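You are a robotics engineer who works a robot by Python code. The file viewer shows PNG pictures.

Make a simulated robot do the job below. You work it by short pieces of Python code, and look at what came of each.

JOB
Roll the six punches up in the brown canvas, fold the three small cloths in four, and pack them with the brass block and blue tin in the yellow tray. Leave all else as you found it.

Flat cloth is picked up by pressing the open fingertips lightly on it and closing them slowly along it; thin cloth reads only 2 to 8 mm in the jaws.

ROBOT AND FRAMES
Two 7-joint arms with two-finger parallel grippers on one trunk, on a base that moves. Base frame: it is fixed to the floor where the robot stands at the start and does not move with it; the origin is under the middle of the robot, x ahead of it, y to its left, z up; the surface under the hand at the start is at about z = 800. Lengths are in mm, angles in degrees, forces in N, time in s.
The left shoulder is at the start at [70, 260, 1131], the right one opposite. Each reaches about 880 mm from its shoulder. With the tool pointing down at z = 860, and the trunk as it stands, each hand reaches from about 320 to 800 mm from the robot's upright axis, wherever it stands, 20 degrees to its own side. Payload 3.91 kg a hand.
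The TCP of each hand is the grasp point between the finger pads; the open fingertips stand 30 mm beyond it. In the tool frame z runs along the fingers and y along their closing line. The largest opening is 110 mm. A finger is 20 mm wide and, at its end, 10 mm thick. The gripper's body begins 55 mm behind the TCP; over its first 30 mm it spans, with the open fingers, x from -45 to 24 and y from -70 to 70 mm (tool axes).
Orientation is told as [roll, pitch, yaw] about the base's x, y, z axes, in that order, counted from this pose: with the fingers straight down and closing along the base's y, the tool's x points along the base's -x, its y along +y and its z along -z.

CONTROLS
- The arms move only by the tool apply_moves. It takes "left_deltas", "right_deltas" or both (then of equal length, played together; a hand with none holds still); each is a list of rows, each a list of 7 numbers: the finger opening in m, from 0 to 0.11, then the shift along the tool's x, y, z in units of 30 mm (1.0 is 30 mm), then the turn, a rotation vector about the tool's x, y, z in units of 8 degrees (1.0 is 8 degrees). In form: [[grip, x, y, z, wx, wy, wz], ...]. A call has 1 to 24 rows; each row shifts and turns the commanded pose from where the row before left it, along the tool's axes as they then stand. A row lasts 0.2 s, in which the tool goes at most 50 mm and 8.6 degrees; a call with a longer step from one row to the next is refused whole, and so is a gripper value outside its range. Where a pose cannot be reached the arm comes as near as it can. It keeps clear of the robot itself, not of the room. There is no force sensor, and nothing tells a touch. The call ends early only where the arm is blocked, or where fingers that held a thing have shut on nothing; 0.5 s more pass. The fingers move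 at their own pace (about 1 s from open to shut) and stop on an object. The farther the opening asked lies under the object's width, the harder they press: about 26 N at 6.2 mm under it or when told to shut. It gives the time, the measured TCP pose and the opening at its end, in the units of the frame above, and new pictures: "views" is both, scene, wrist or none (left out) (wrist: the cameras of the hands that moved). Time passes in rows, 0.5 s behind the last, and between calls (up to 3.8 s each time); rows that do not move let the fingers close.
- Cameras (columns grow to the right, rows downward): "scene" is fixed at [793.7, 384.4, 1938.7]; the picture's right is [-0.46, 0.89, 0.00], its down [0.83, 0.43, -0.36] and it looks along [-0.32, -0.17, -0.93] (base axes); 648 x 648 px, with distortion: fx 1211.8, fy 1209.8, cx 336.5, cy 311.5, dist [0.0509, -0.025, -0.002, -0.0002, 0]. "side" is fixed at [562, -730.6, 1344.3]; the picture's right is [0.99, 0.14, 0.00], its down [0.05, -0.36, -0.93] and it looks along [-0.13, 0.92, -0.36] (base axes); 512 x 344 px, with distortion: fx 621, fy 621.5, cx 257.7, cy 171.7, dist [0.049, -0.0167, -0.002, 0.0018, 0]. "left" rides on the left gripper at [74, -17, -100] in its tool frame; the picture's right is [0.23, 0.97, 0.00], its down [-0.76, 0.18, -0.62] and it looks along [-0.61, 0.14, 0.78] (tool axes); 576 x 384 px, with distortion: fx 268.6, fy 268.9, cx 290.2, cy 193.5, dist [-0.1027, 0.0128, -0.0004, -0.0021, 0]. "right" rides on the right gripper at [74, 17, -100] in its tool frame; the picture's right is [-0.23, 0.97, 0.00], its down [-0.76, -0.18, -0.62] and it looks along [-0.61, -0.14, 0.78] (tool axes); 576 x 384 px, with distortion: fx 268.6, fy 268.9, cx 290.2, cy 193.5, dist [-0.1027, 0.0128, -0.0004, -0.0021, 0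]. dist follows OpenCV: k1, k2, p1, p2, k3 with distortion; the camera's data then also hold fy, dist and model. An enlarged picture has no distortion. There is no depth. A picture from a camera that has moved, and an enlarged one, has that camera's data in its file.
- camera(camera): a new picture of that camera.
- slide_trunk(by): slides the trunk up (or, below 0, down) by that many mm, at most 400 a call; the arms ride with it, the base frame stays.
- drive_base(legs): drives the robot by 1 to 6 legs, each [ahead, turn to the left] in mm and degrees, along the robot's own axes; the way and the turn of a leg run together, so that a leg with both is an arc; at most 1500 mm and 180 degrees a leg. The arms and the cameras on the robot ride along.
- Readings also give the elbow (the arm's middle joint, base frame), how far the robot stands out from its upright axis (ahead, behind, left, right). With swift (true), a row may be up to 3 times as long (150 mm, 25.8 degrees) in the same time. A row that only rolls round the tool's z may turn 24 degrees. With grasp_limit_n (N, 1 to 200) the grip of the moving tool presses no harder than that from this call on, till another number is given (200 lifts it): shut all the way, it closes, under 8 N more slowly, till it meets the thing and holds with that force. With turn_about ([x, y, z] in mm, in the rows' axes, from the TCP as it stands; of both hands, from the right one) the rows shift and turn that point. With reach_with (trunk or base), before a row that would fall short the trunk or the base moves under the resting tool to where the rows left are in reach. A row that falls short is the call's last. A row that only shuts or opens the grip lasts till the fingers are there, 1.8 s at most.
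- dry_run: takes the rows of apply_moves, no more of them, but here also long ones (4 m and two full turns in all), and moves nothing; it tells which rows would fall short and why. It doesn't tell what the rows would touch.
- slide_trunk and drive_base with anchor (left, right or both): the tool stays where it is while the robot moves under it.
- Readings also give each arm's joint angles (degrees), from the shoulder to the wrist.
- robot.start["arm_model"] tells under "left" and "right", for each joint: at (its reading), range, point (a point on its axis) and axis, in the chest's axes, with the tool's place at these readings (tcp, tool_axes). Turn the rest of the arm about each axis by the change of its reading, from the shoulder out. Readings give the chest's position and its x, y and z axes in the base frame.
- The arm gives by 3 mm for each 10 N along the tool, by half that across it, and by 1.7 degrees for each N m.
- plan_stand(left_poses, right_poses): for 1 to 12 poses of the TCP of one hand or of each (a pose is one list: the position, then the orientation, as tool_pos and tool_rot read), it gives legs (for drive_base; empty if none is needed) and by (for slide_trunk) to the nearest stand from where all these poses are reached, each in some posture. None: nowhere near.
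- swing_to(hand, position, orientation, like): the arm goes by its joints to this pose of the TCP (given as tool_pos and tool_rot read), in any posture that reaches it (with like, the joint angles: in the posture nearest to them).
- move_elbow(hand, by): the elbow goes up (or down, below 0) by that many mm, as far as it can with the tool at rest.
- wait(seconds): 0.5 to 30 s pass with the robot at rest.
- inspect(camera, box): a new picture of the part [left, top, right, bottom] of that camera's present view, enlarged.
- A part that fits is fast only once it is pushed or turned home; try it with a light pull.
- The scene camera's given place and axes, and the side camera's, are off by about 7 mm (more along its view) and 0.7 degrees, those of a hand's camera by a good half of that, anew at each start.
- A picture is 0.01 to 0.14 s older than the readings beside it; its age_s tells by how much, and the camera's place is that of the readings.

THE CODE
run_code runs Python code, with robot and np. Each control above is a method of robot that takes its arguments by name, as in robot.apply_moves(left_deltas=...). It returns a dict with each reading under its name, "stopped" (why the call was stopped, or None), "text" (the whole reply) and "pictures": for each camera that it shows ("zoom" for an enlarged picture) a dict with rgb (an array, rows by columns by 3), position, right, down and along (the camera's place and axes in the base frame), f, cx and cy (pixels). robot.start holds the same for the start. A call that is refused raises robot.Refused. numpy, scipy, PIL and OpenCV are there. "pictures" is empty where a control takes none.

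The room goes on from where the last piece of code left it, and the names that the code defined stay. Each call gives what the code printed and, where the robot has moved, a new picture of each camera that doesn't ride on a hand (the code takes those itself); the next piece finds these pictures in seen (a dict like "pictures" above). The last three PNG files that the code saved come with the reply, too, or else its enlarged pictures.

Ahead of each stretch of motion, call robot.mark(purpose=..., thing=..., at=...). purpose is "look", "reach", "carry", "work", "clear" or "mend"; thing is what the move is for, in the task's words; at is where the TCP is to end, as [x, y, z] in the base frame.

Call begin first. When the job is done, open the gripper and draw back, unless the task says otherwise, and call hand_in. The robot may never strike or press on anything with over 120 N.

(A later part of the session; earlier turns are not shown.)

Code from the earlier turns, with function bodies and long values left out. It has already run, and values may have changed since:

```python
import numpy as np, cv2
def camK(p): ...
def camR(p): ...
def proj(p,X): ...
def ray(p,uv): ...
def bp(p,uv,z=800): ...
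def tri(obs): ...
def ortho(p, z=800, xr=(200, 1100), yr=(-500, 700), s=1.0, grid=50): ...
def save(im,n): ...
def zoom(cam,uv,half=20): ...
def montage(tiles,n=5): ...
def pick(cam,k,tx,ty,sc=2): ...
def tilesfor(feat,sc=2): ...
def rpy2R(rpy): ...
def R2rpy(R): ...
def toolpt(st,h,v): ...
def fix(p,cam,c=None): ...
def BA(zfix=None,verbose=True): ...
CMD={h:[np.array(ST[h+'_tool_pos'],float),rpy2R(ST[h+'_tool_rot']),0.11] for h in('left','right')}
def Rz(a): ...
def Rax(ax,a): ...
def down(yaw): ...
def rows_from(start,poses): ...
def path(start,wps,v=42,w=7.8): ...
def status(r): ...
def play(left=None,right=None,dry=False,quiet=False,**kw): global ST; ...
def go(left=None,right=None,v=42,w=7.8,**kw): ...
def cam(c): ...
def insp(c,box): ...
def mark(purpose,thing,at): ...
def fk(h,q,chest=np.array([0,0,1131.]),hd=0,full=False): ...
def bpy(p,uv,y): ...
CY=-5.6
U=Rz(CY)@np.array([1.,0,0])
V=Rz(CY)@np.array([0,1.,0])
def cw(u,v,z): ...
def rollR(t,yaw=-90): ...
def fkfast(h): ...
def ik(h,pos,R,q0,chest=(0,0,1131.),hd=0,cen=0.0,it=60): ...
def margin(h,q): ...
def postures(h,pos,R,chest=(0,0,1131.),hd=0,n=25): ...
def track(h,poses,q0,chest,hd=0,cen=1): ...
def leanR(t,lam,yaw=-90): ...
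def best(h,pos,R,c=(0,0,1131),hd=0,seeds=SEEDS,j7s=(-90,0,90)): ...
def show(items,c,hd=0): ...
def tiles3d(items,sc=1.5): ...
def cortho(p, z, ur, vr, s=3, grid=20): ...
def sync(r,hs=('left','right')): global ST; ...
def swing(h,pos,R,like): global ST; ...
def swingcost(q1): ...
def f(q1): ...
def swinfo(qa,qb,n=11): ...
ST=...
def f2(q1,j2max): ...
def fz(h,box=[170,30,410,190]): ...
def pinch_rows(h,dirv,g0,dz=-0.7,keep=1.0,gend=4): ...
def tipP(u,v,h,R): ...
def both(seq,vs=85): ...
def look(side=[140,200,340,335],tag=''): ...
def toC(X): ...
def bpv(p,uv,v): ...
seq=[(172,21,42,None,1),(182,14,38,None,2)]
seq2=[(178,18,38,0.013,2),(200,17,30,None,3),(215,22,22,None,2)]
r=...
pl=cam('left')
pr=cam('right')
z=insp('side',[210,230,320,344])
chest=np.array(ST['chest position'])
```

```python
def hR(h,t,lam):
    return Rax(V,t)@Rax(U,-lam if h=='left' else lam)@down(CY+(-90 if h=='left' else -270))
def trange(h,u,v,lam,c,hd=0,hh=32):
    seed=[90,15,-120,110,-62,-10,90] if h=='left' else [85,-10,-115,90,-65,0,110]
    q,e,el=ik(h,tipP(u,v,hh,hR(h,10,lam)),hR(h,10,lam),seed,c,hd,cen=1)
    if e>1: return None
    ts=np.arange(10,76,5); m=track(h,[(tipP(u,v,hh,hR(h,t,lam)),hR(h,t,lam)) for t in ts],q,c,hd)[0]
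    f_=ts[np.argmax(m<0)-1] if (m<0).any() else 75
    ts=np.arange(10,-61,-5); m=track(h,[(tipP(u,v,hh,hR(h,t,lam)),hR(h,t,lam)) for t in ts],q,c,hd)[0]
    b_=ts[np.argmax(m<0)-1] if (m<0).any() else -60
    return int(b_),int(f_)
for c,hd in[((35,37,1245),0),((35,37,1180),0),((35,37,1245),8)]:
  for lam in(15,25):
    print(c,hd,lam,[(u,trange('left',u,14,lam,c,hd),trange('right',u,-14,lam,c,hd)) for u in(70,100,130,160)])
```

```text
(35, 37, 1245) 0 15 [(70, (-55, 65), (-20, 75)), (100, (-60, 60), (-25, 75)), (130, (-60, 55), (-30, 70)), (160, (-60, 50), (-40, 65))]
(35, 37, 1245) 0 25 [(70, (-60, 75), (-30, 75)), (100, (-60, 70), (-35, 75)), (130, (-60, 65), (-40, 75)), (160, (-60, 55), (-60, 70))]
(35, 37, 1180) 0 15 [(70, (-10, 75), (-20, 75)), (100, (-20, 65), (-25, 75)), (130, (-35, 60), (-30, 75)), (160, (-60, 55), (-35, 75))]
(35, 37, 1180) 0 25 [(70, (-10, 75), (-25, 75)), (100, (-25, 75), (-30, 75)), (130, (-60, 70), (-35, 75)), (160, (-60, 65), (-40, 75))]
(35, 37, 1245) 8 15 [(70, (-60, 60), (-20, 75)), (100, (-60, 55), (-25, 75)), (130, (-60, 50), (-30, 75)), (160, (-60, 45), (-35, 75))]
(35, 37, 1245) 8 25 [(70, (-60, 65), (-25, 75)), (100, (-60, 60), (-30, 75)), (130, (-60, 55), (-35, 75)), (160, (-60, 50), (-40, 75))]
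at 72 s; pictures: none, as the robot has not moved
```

```python
LAM={'left':15,'right':18}
def hp(h,cu,ch,t,d,v,lam=None):
    R=hR(h,t,LAM[h] if lam is None else lam); s,c=np.sin(np.radians(t)),np.cos(np.radians(t))
    return tipP(cu-d*s,v,ch-d*c,R),R
def wp(h,cu,ch,t,d,v,g=None,n=None):
    p,R=hp(h,cu,ch,t,d,v); return (p,R,g) if n is None else (p,R,g,n)
L1=[(CMD['left'][0]+[-10,-10,25],None,0.04),wp('left',148,48,0,0,20,0.076,4),wp('left',147.5,15,0,10.5,14,0.076,4)]
R1=[(CMD['right'][0]+[-10,0,28],None,0.03),wp('right',150,45,0,-30,-80,0.05),wp('right',135,40,-32,-40,-60,0.06)]
L2=[wp('left',143,27,25,10.5,14,None),wp('left',135,39,57,10.5,14,None)]
R2=[wp('right',135,39,-32,-30,-18,None),wp('right',135,39,-32,18,-14,None)]
Lp=path(CMD['left'],L1); Rp=path(CMD['right'],R1); n=max(len(Lp),len(Rp)); Lp+=[Lp[-1]]*(n-len(Lp)); Rp+=[Rp[-1]]*(n-len(Rp))
Lp2=path(Lp[-1],L2); Rp2=[Rp[-1]]*len(Lp2)+path(Rp[-1],R2)
r=play(Lp+Lp2,Rp+Rp2,dry=True)
```

```text
every row is in reach
at 72 s; pictures: scene, side
```

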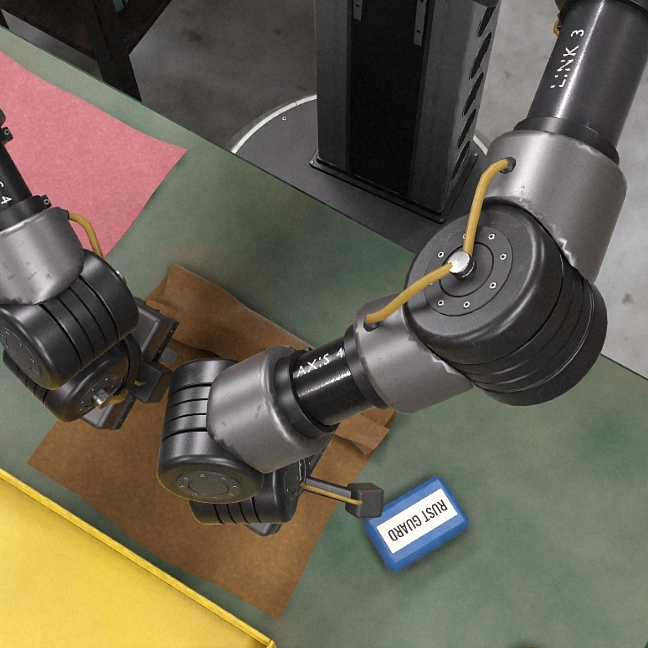

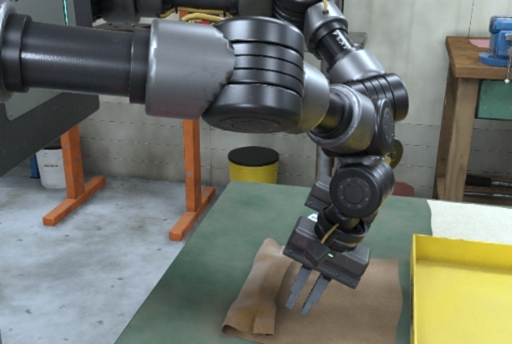

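```python
mark('reach','brown canvas',Lp[-1][0])
r=play(Lp,Rp)
look()
```

```text
left [455.6, 160.9, 834.5] [-0.2, -15.0, -95.6] gap 76.2 err [-0.4  0.7 -0.3] q [84.4, 26.2, -117.0, 112.5, -49.2, -11.9, 74.7]
right [397.1, 74.8, 899.3] [-33.3, -15.2, 93.8] gap 58.5 err [-1.5  0.5 -0.1] q [94.7, -23.8, -125.5, 125.7, -79.7, -47.6, 156.9]
t 74.7 stopped None chest [35.5, 36.5, 1244.5]
at 75 s; pictures: scene, side, lr.png, s.png
```

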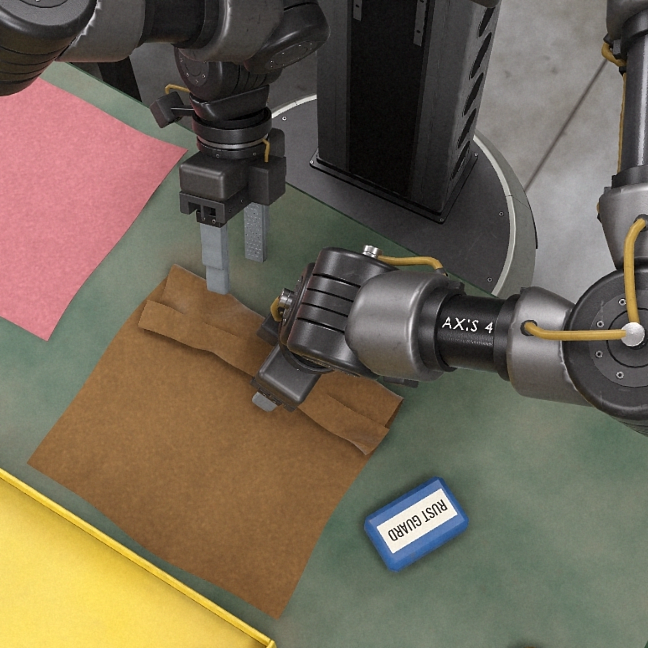

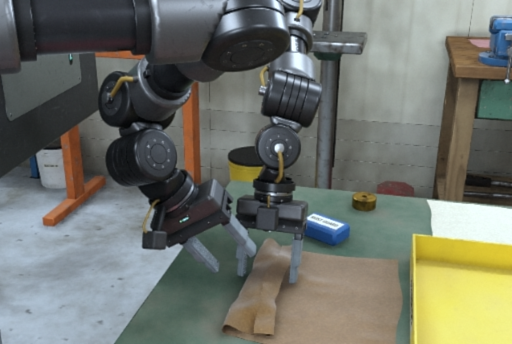

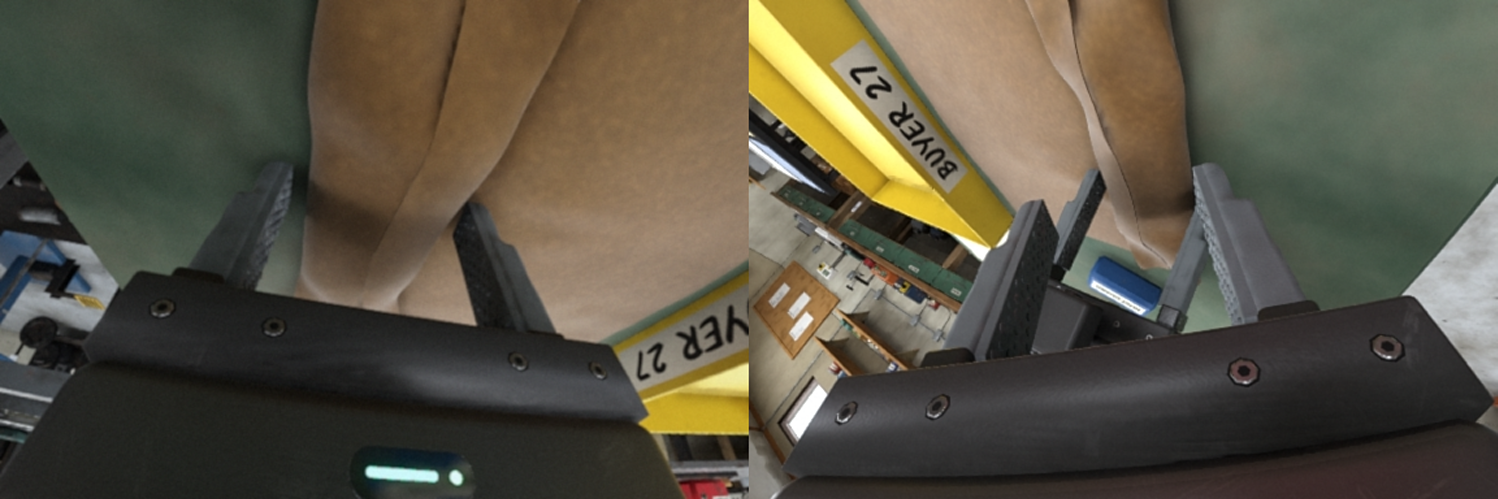

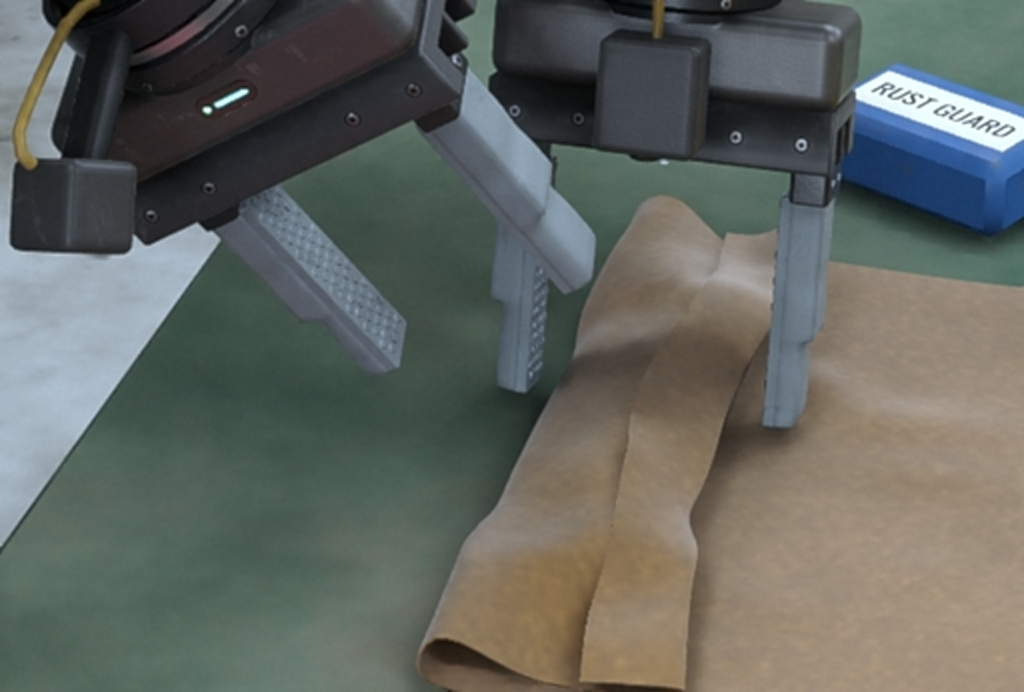

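```python
mark('work','brown canvas',CMD['left'][0])
r=go(left=[(None,None,0.058,1),(None,None,0.016,6),(None,None,0.0,1)])
look()
```

```text
left [455.5, 160.8, 837.3] [0.6, -15.0, -95.7] gap 35.0 err [-0.5  0.6  2.5] q [84.5, 26.4, -116.8, 113.2, -49.3, -12.8, 75.0]
right [396.8, 75.2, 900.1] [-33.3, -15.2, 93.8] gap 58.5 err [-1.8  0.9  0.7] q [94.7, -23.8, -125.4, 125.7, -79.7, -47.5, 156.8]
t 83.0 stopped None chest [34.9, 36.9, 1244.5]
at 84 s; pictures: scene, side, lr.png, s.png
```

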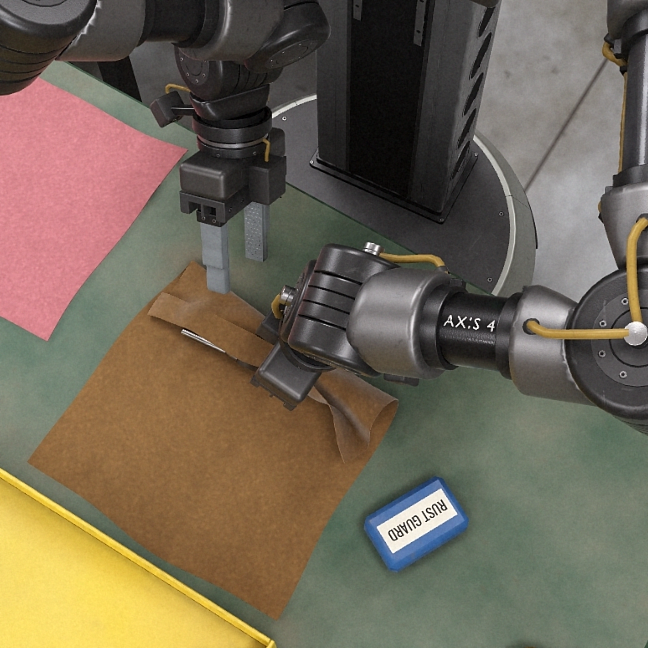

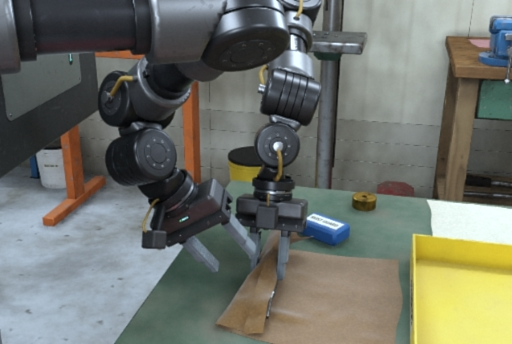

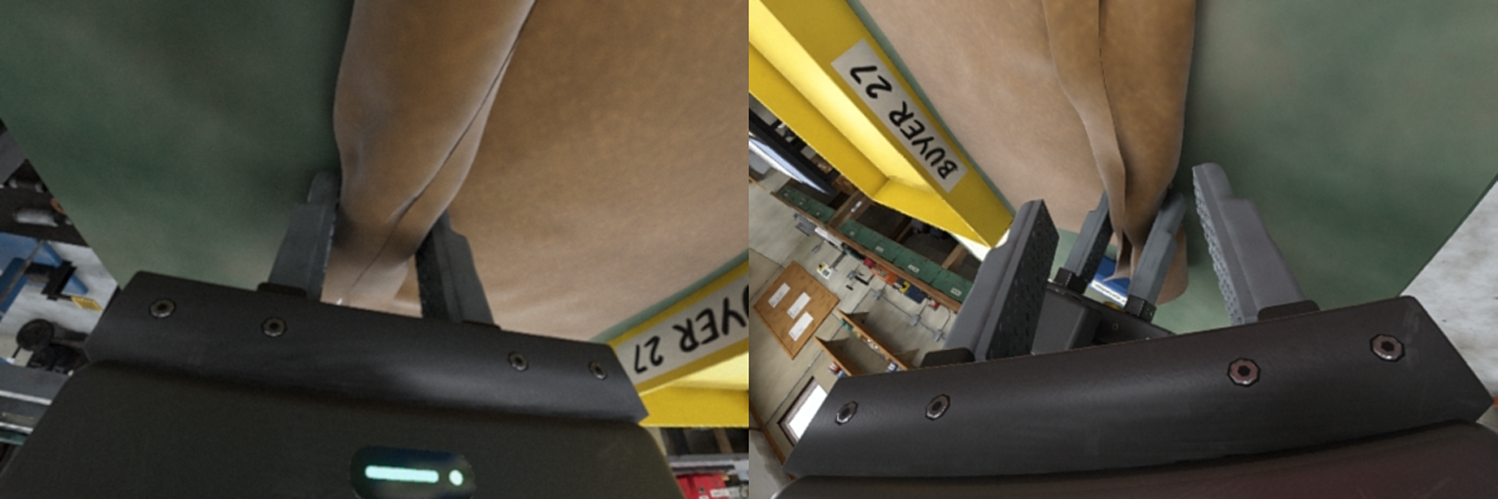

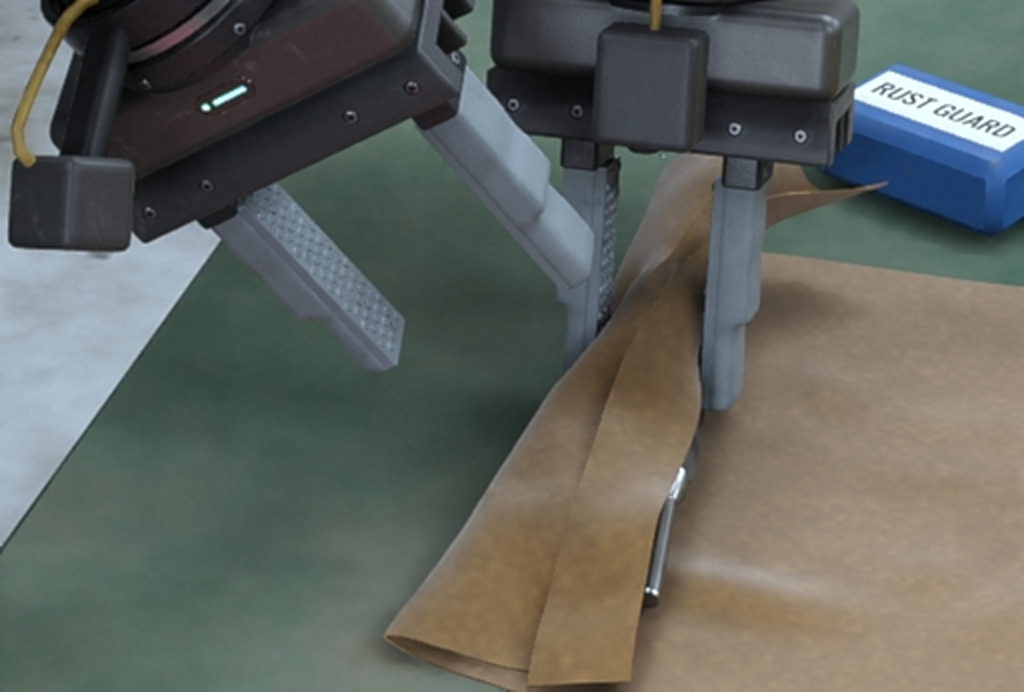

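```python
zs=insp('scene',[130,220,450,540]); save(cortho(zs,812,(70,240),(-170,170),3.5,10),'o2')
z=insp('side',[225,235,315,325]); save(cv2.resize(z['rgb'],None,fx=2,fy=2,interpolation=cv2.INTER_CUBIC),'s')
save(np.hstack([insp('left',[200,60,400,240])['rgb'],insp('right',[200,60,400,240])['rgb']]),'lr')
```

```text
at 84 s; pictures: o2.png, s.png, lr.png
```

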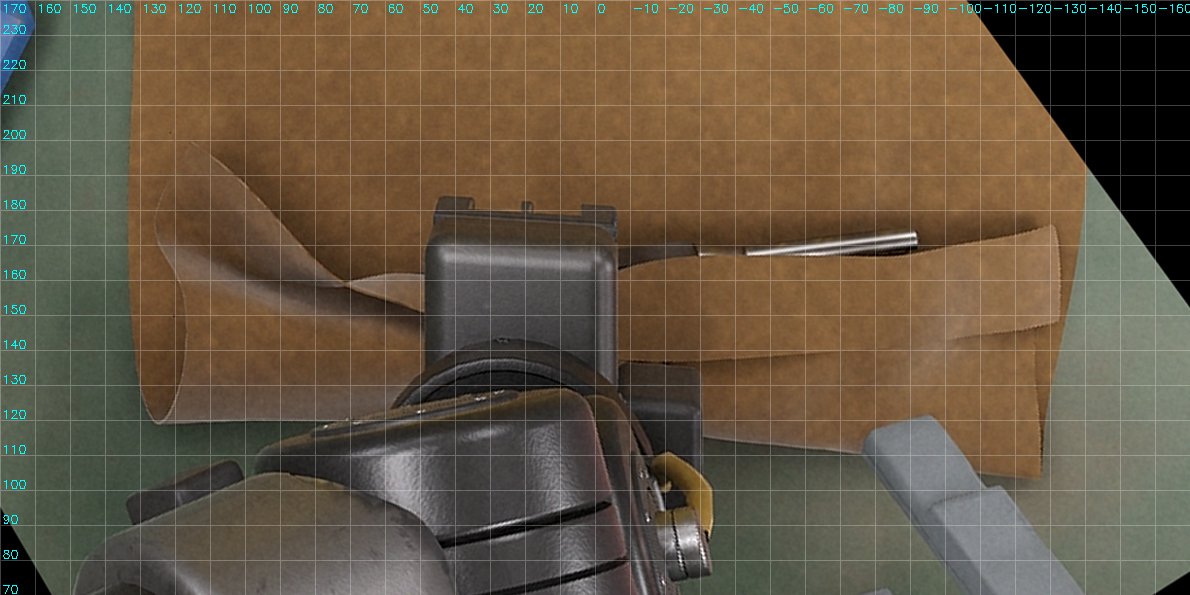

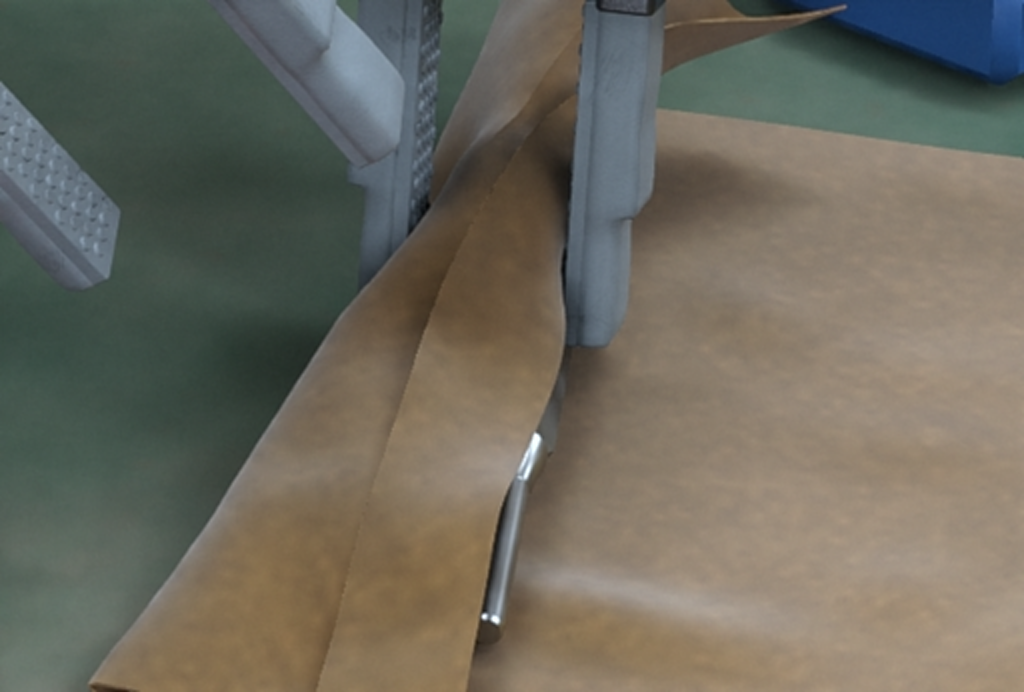

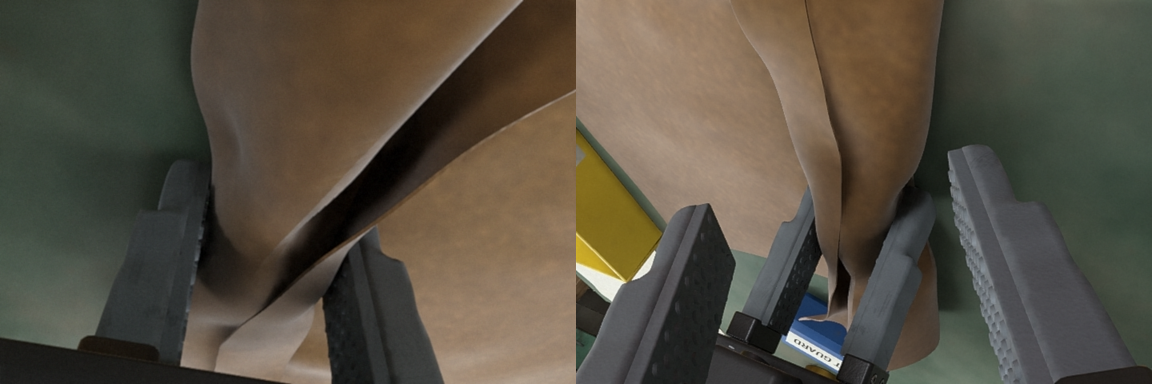

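```python
mark('mend','brown canvas',CMD['left'][0])
p=CMD['left'][0].copy()
r=go(left=[(p+2*U,None,0.047,1),(p+2*U+[0,0,-1.4],None,0.047,2)])
r=go(left=[(None,None,0.0,1)])
zs=insp('scene',[130,220,450,540]); save(cortho(zs,808,(70,240),(-170,170),3.5,10),'o2')
z=insp('side',[225,235,315,325]); save(cv2.resize(z['rgb'],None,fx=2,fy=2,interpolation=cv2.INTER_CUBIC),'s')
```

```text
left [457.8, 160.2, 832.9] [0.1, -14.7, -95.5] gap 47.3 err [-0.2  0.2 -0.5] q [84.1, 25.9, -116.8, 112.0, -49.5, -12.2, 74.7]
right [397.1, 75.2, 900.0] [-33.3, -15.2, 93.8] gap 58.5 err [-1.5  0.9  0.6] q [94.8, -23.8, -125.4, 125.7, -79.7, -47.5, 156.8]
t 86.5 stopped None chest [35.4, 36.9, 1244.5]
left [457.1, 160.0, 833.5] [0.1, -14.8, -95.6] gap 32.0 err [-0.9  0.   0.1] q [84.1, 25.9, -116.8, 112.1, -49.5, -12.1, 74.7]
right [396.8, 75.2, 900.1] [-33.3, -15.2, 93.8] gap 58.5 err [-1.8  0.9  0.7] q [94.7, -23.8, -125.4, 125.7, -79.7, -47.5, 156.8]
t 87.7 stopped None chest [35.0, 36.9, 1244.5]
at 89 s; pictures: scene, side, o2.png, s.png
```

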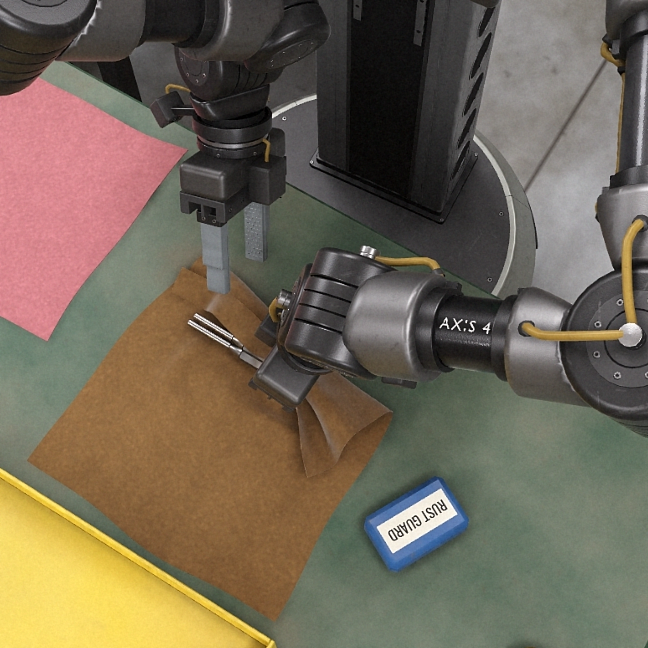

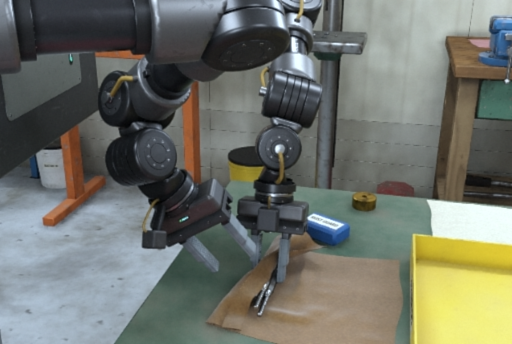

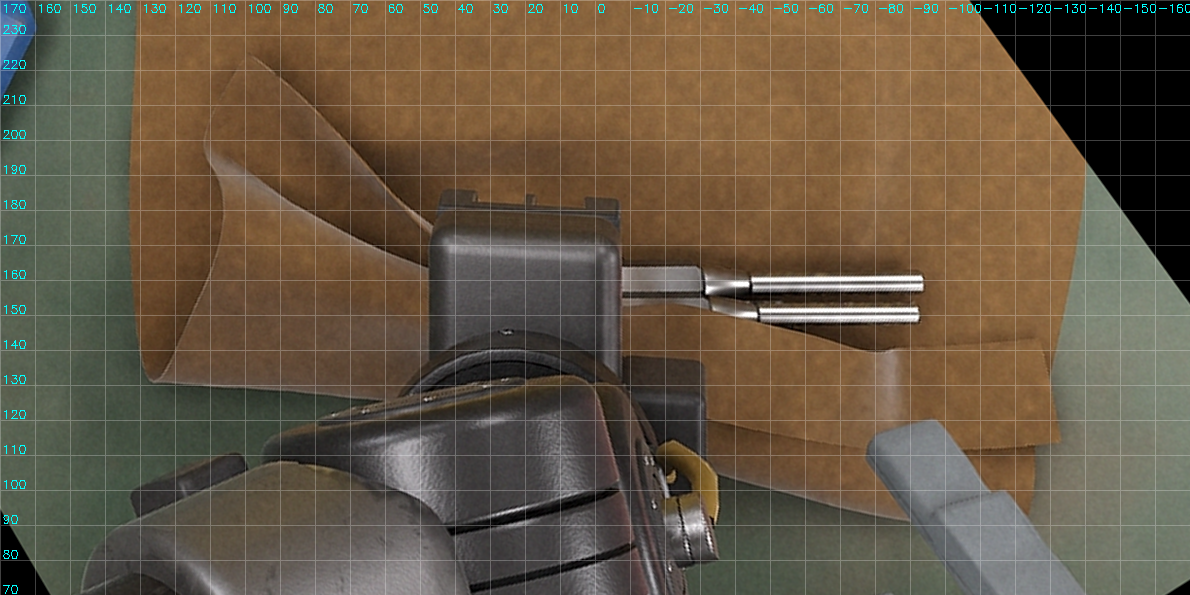

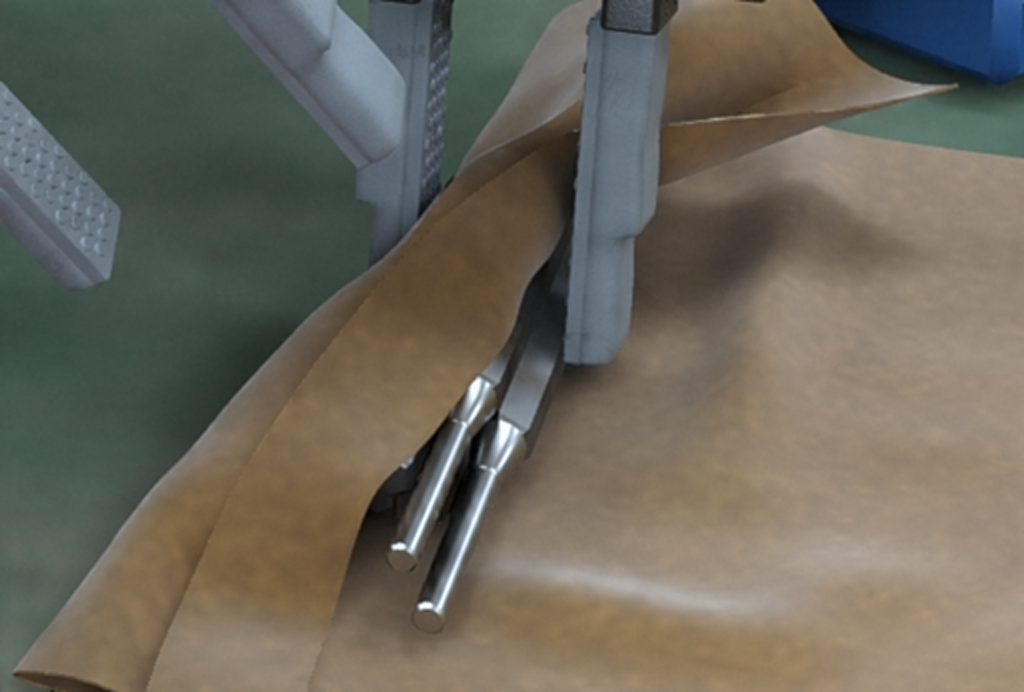

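```python
L2=[wp('left',147,24,12,14,14,None,2),wp('left',141,31,35,14,14,None,3),wp('left',135,36,57,14,14,None,3)]
r=go(left=L2,dry=True)
if 'every row' in r['text']:
    mark('work','brown canvas',L2[-1][0])
    r=go(left=L2)
    look([170,220,330,344])
    zs=insp('scene',[130,220,450,540]); save(cortho(zs,830,(50,240),(-170,170),3.5,10),'o2')
```

```text
every row is in reach
left [455.5, 160.0, 844.8] [-57.9, -7.8, -82.7] gap 11.9 err [-0.6 -0.2 -0.7] q [82.0, -1.0, -140.1, 56.9, -68.3, 73.7, 50.8]
right [396.9, 75.7, 900.2] [-33.3, -15.1, 93.8] gap 58.5 err [-1.7  1.4  0.8] q [95.0, -23.8, -125.2, 125.9, -79.8, -47.3, 157.0]
t 91.4 stopped None chest [35.0, 37.5, 1243.0]
at 92 s; pictures: scene, side, lr.png, s.png, o2.png
```

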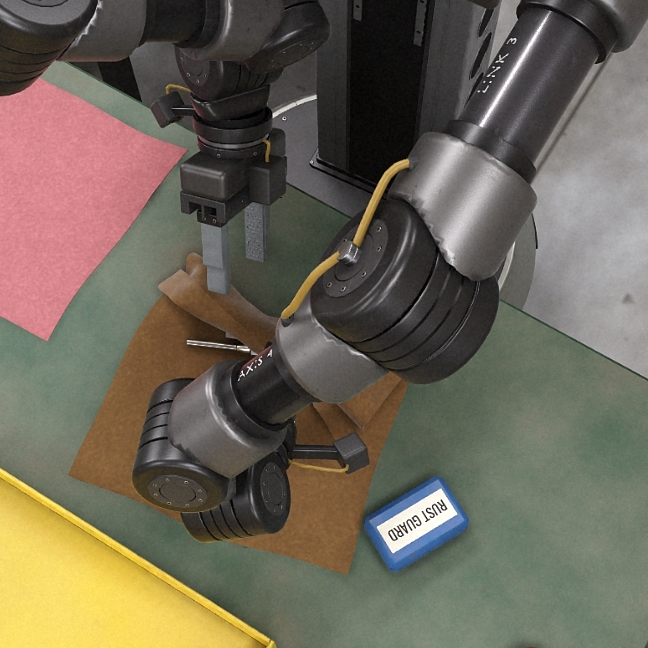

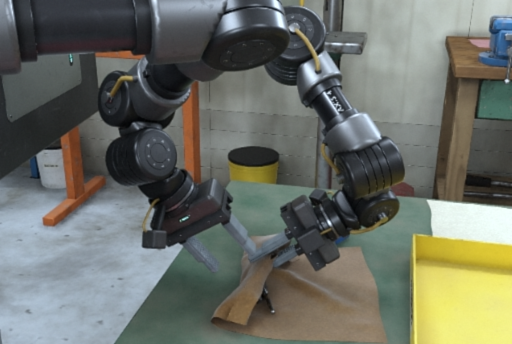

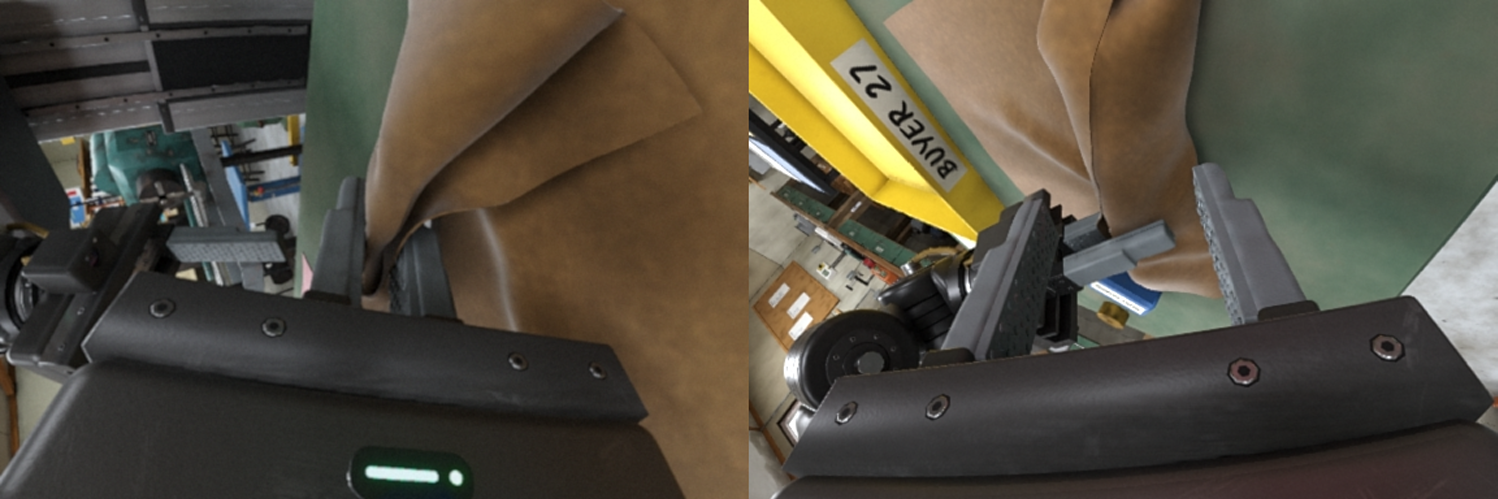

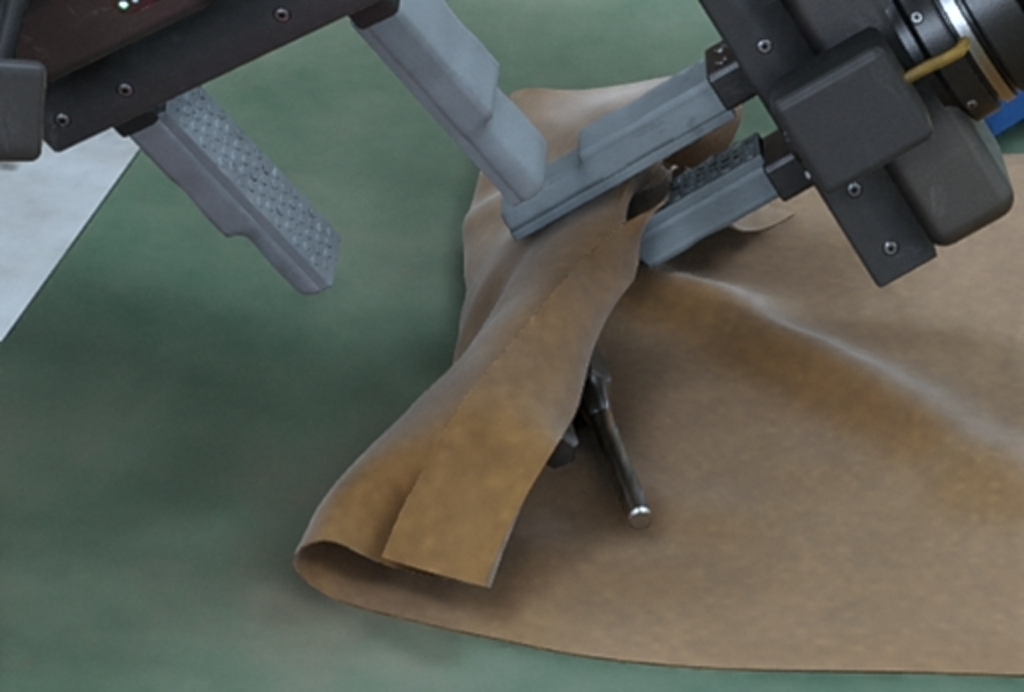

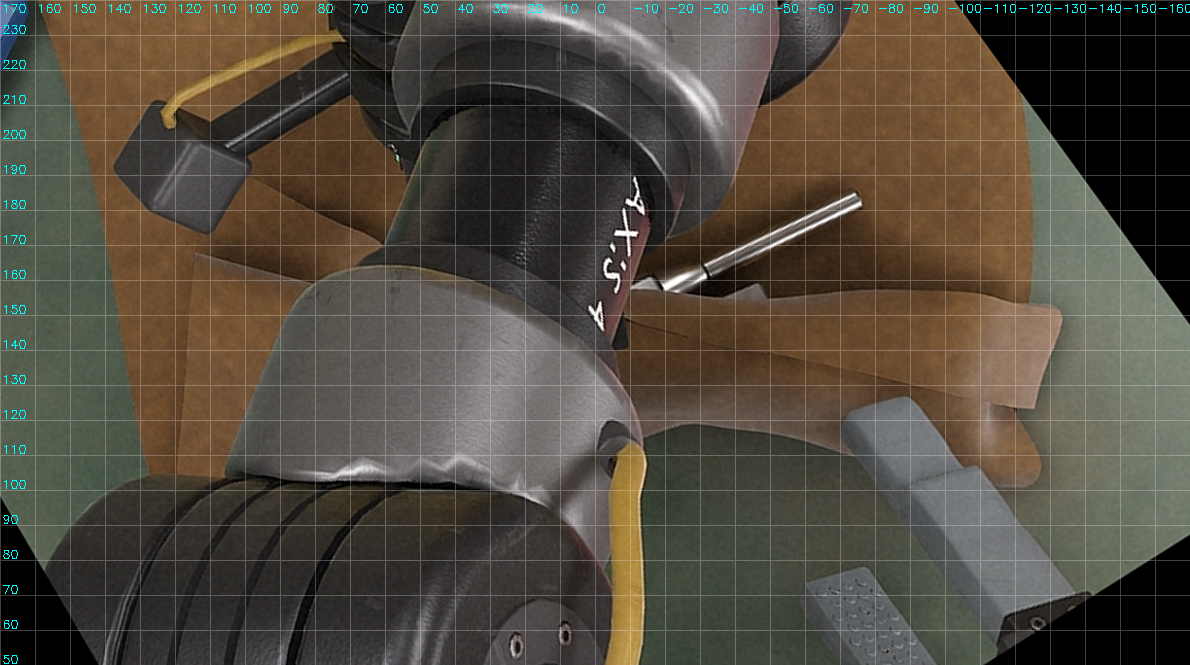

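```python
z=insp('side',[225,225,325,305]); save(cv2.resize(z['rgb'],None,fx=2,fy=2,interpolation=cv2.INTER_CUBIC),'s')
save(np.hstack([insp('left',[230,90,410,240])['rgb'],insp('right',[200,60,400,240])['rgb']]),'lr')
save(cortho(cam('scene'),802,(40,400),(-200,200),2.5,20),'o2')
```

```text
at 92 s; pictures: s.png, lr.png, o2.png
```

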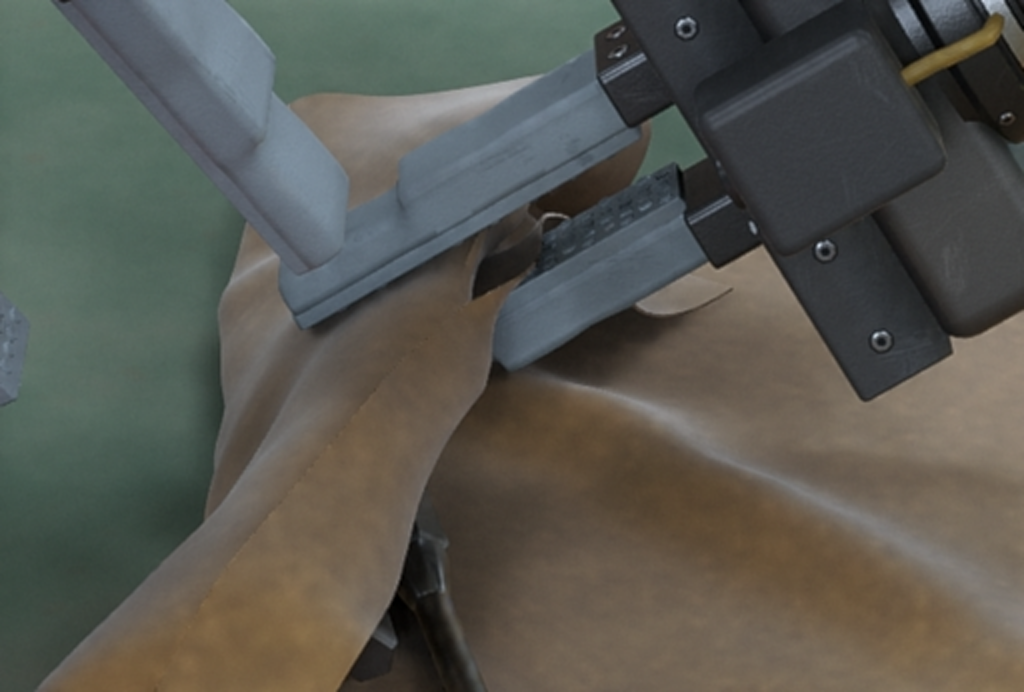

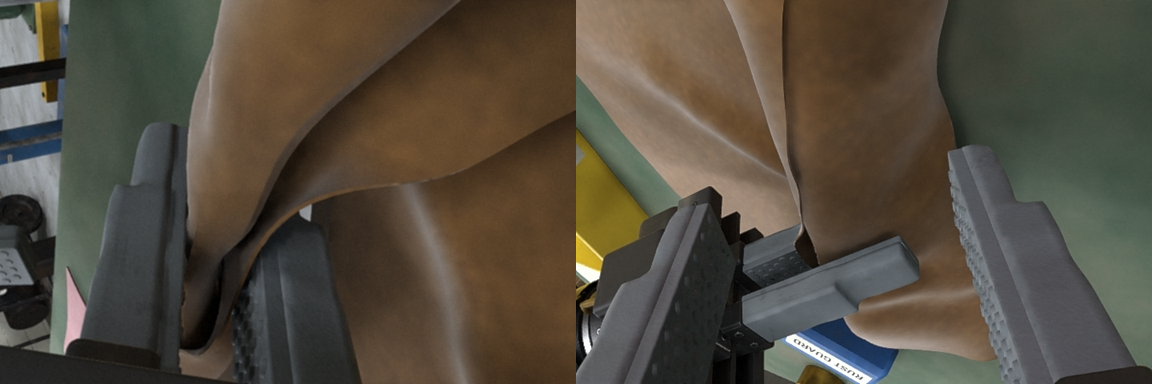

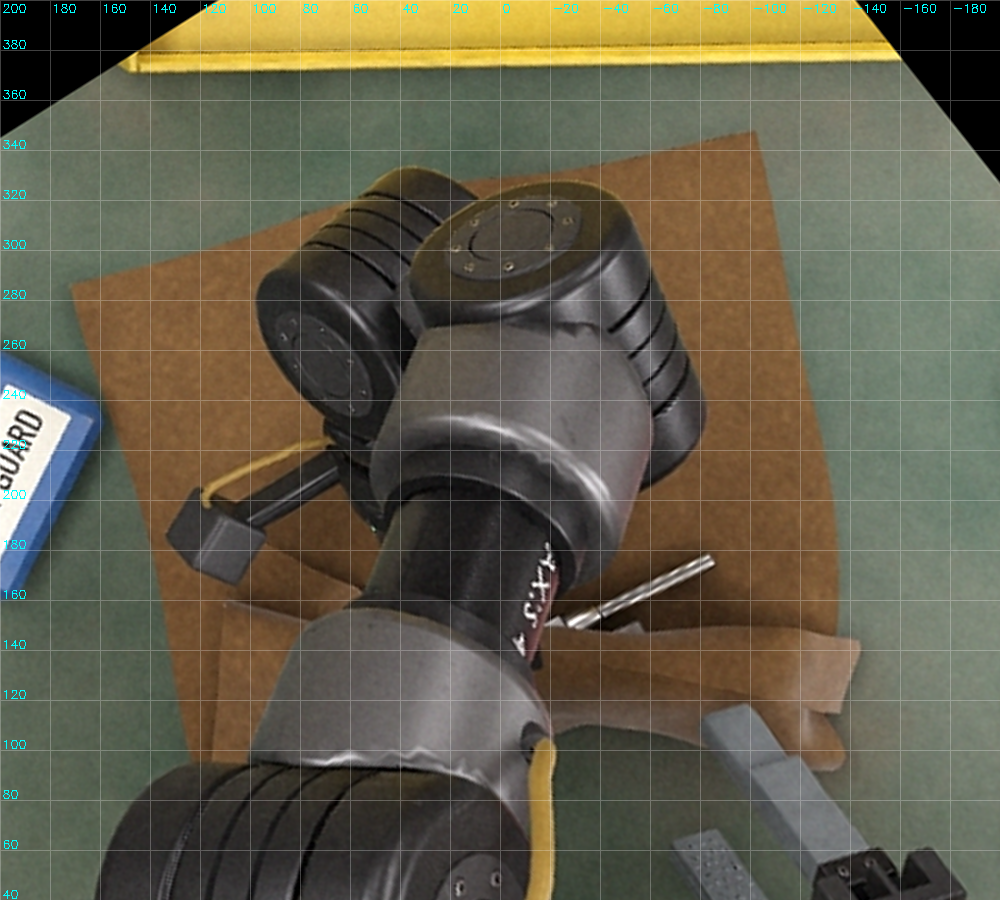

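```python
L2=[(tipP(124,14,25,hR('left',35,15)),hR('left',35,15),None,3),(tipP(124,14,22,hR('left',12,15)),hR('left',12,15),None,3)]
L3=[(tipP(124,20,50,hR('left',8,15)),hR('left',8,15),None,2),(tipP(120,150,110,hR('left',0,5)),hR('left',0,5),0.04)]
R3=[(tipP(110,-140,100,hR('right',-5,5)),hR('right',-5,5),0.04,6)]
mark('mend','brown canvas',L2[-1][0])
r=go(left=L2,quiet=True); print(r['left_finger_gap'])
r=go(left=[(None,None,0.028)],quiet=True)
r=go(left=L3,right=R3)
look([170,220,330,344])
zs=insp('scene',[110,200,450,540]); save(cortho(zs,808,(50,240),(-170,170),3.5,10),'o2')
```

```text
11.9
left [440.7, 292.4, 940.7] [-0.1, -4.9, -95.5] gap 39.8 err [-0.7 -0.7 -0.5] q [98.2, 43.0, -112.3, 128.6, -68.4, -4.5, 77.7]
right [398.8, 0.2, 931.1] [-4.9, -5.3, 84.7] gap 40.5 err [-1.3 -0.3  0. ] q [98.1, 1.9, -112.1, 126.2, -66.3, -13.1, 126.8]
t 96.4 stopped None chest [35.5, 36.6, 1246.5]
at 96 s; pictures: scene, side, lr.png, s.png, o2.png
```

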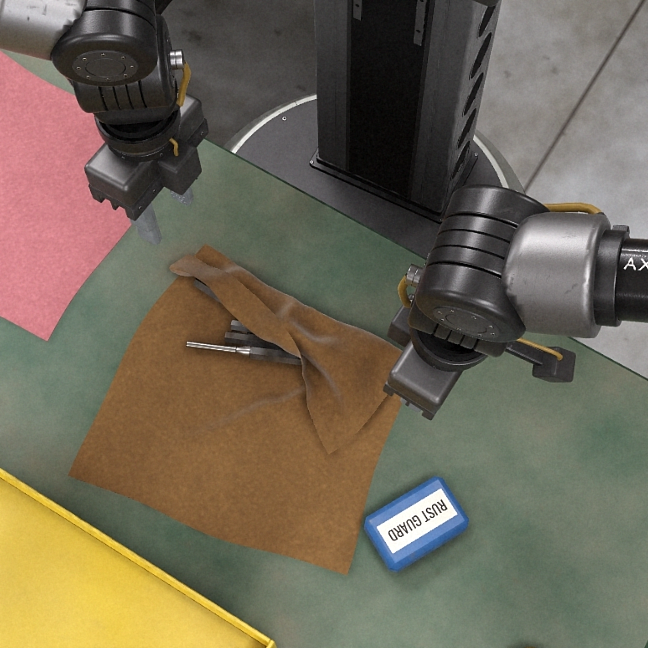

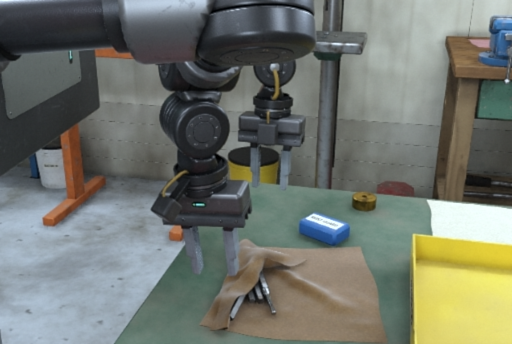

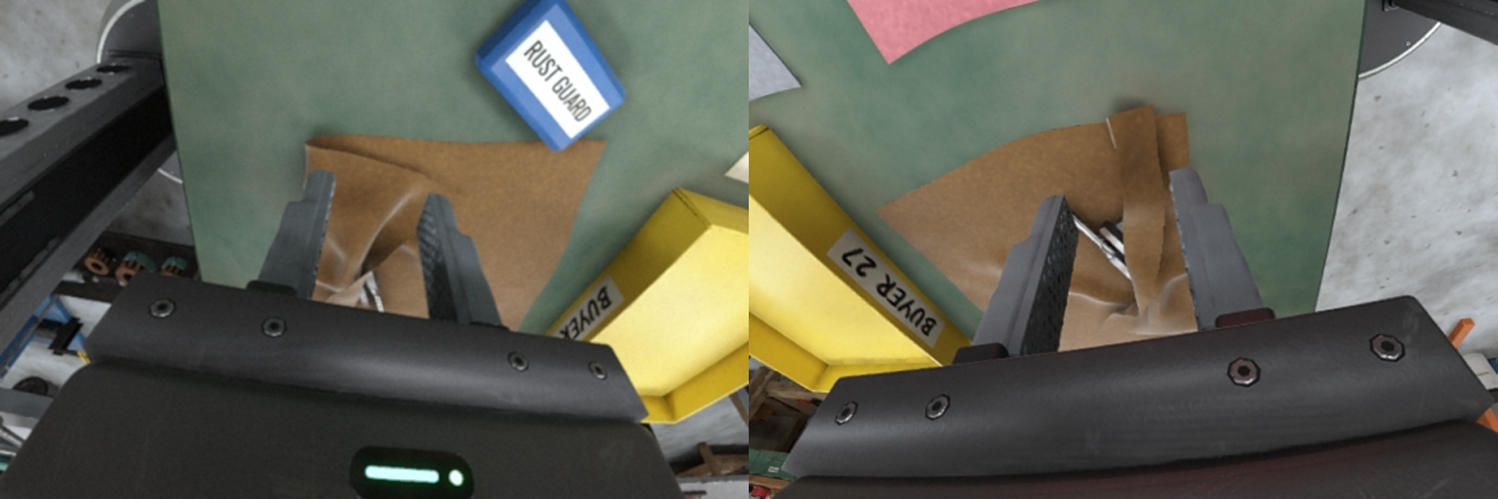

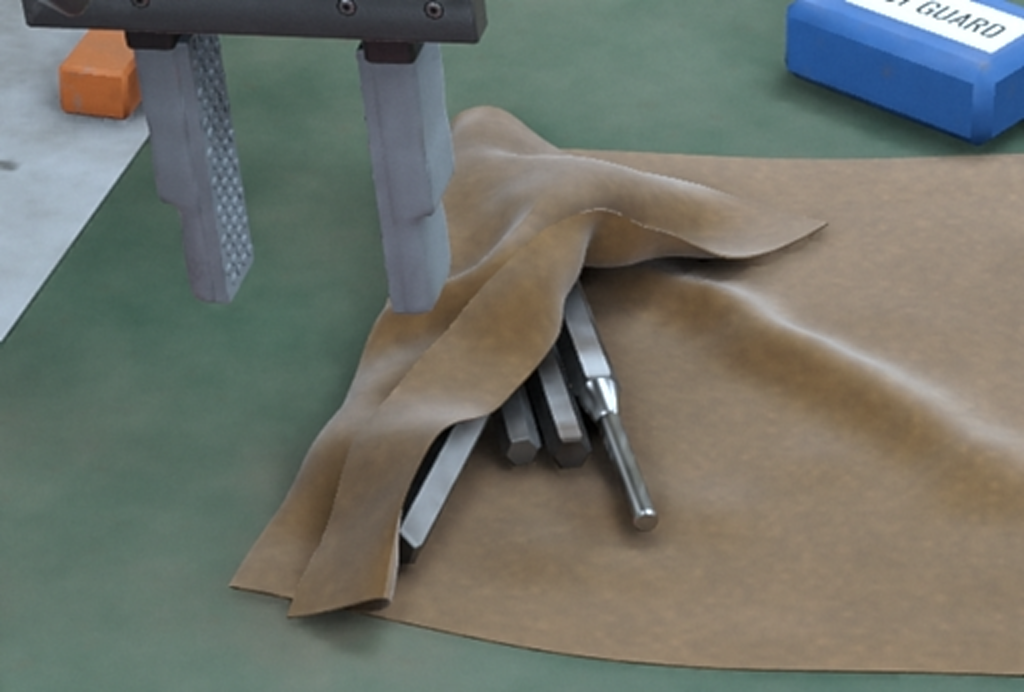

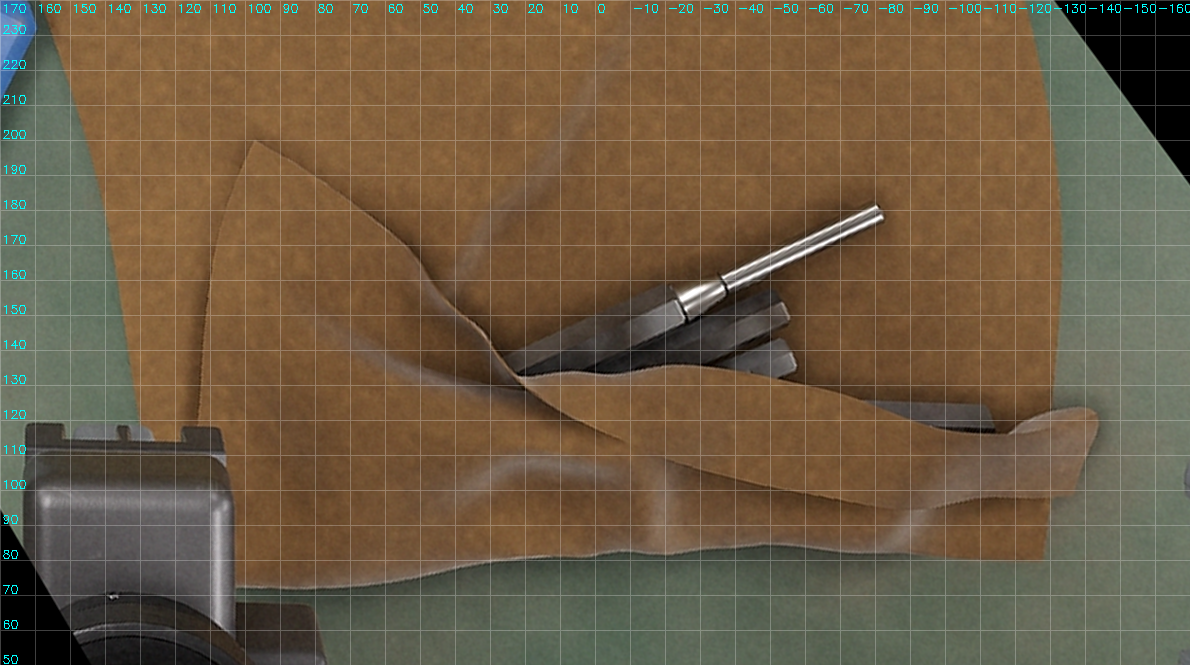

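```python
zside=insp('side',[170,220,330,344]); zs=insp('scene',[110,200,450,540])
def uvC(p,u,v,z): return proj(p,cw(u,v,z))
for nm,a,b in[('Lcorner',(200,97.5),(828,224)),('R leaf corner',(98.5,-136),(290,615)),('R hem fold',(122,-142),(393,600)),('R rear fold',(80,-128),(231,585)),('rod butt',(120,-113),(410,548)),('Btip',(179,-81),(645,519)),('ridge',(131,22),(598,211))]:
    X,e=tri([(zs,uvC(zs,*a,808)),(zside,np.array(b)/2)]); print(nm,toC(X),e)
pl=cam('left');pr=cam('right')
save(np.hstack([cortho(pl,806,(50,240),(20,170),3.5,10),cortho(pr,806,(50,240),(-170,-20),3.5,10)]),'o')
save(np.hstack([insp('left',[220,80,400,240])['rgb'],insp('right',[230,60,370,200])['rgb']]),'lr')
```

```text
Lcorner [199.1  96.8   2.5] [np.float64(0.0), np.float64(0.0)]
R leaf corner [  97.4 -137.9    1.2] [np.float64(0.6), np.float64(0.6)]
R hem fold [ 125.1 -139.7   12.3] [np.float64(1.4), np.float64(1.4)]
R rear fold [  78.7 -129.8    1.5] [np.float64(0.4), np.float64(0.4)]
rod butt [ 121.8 -112.1    8.9] [np.float64(1.1), np.float64(1.1)]
Btip [179.3 -80.9   6.9] [np.float64(0.2), np.float64(0.2)]
ridge [140.   28.5  35.9] [np.float64(0.6), np.float64(0.6)]
at 96 s; pictures: o.png, lr.png
```

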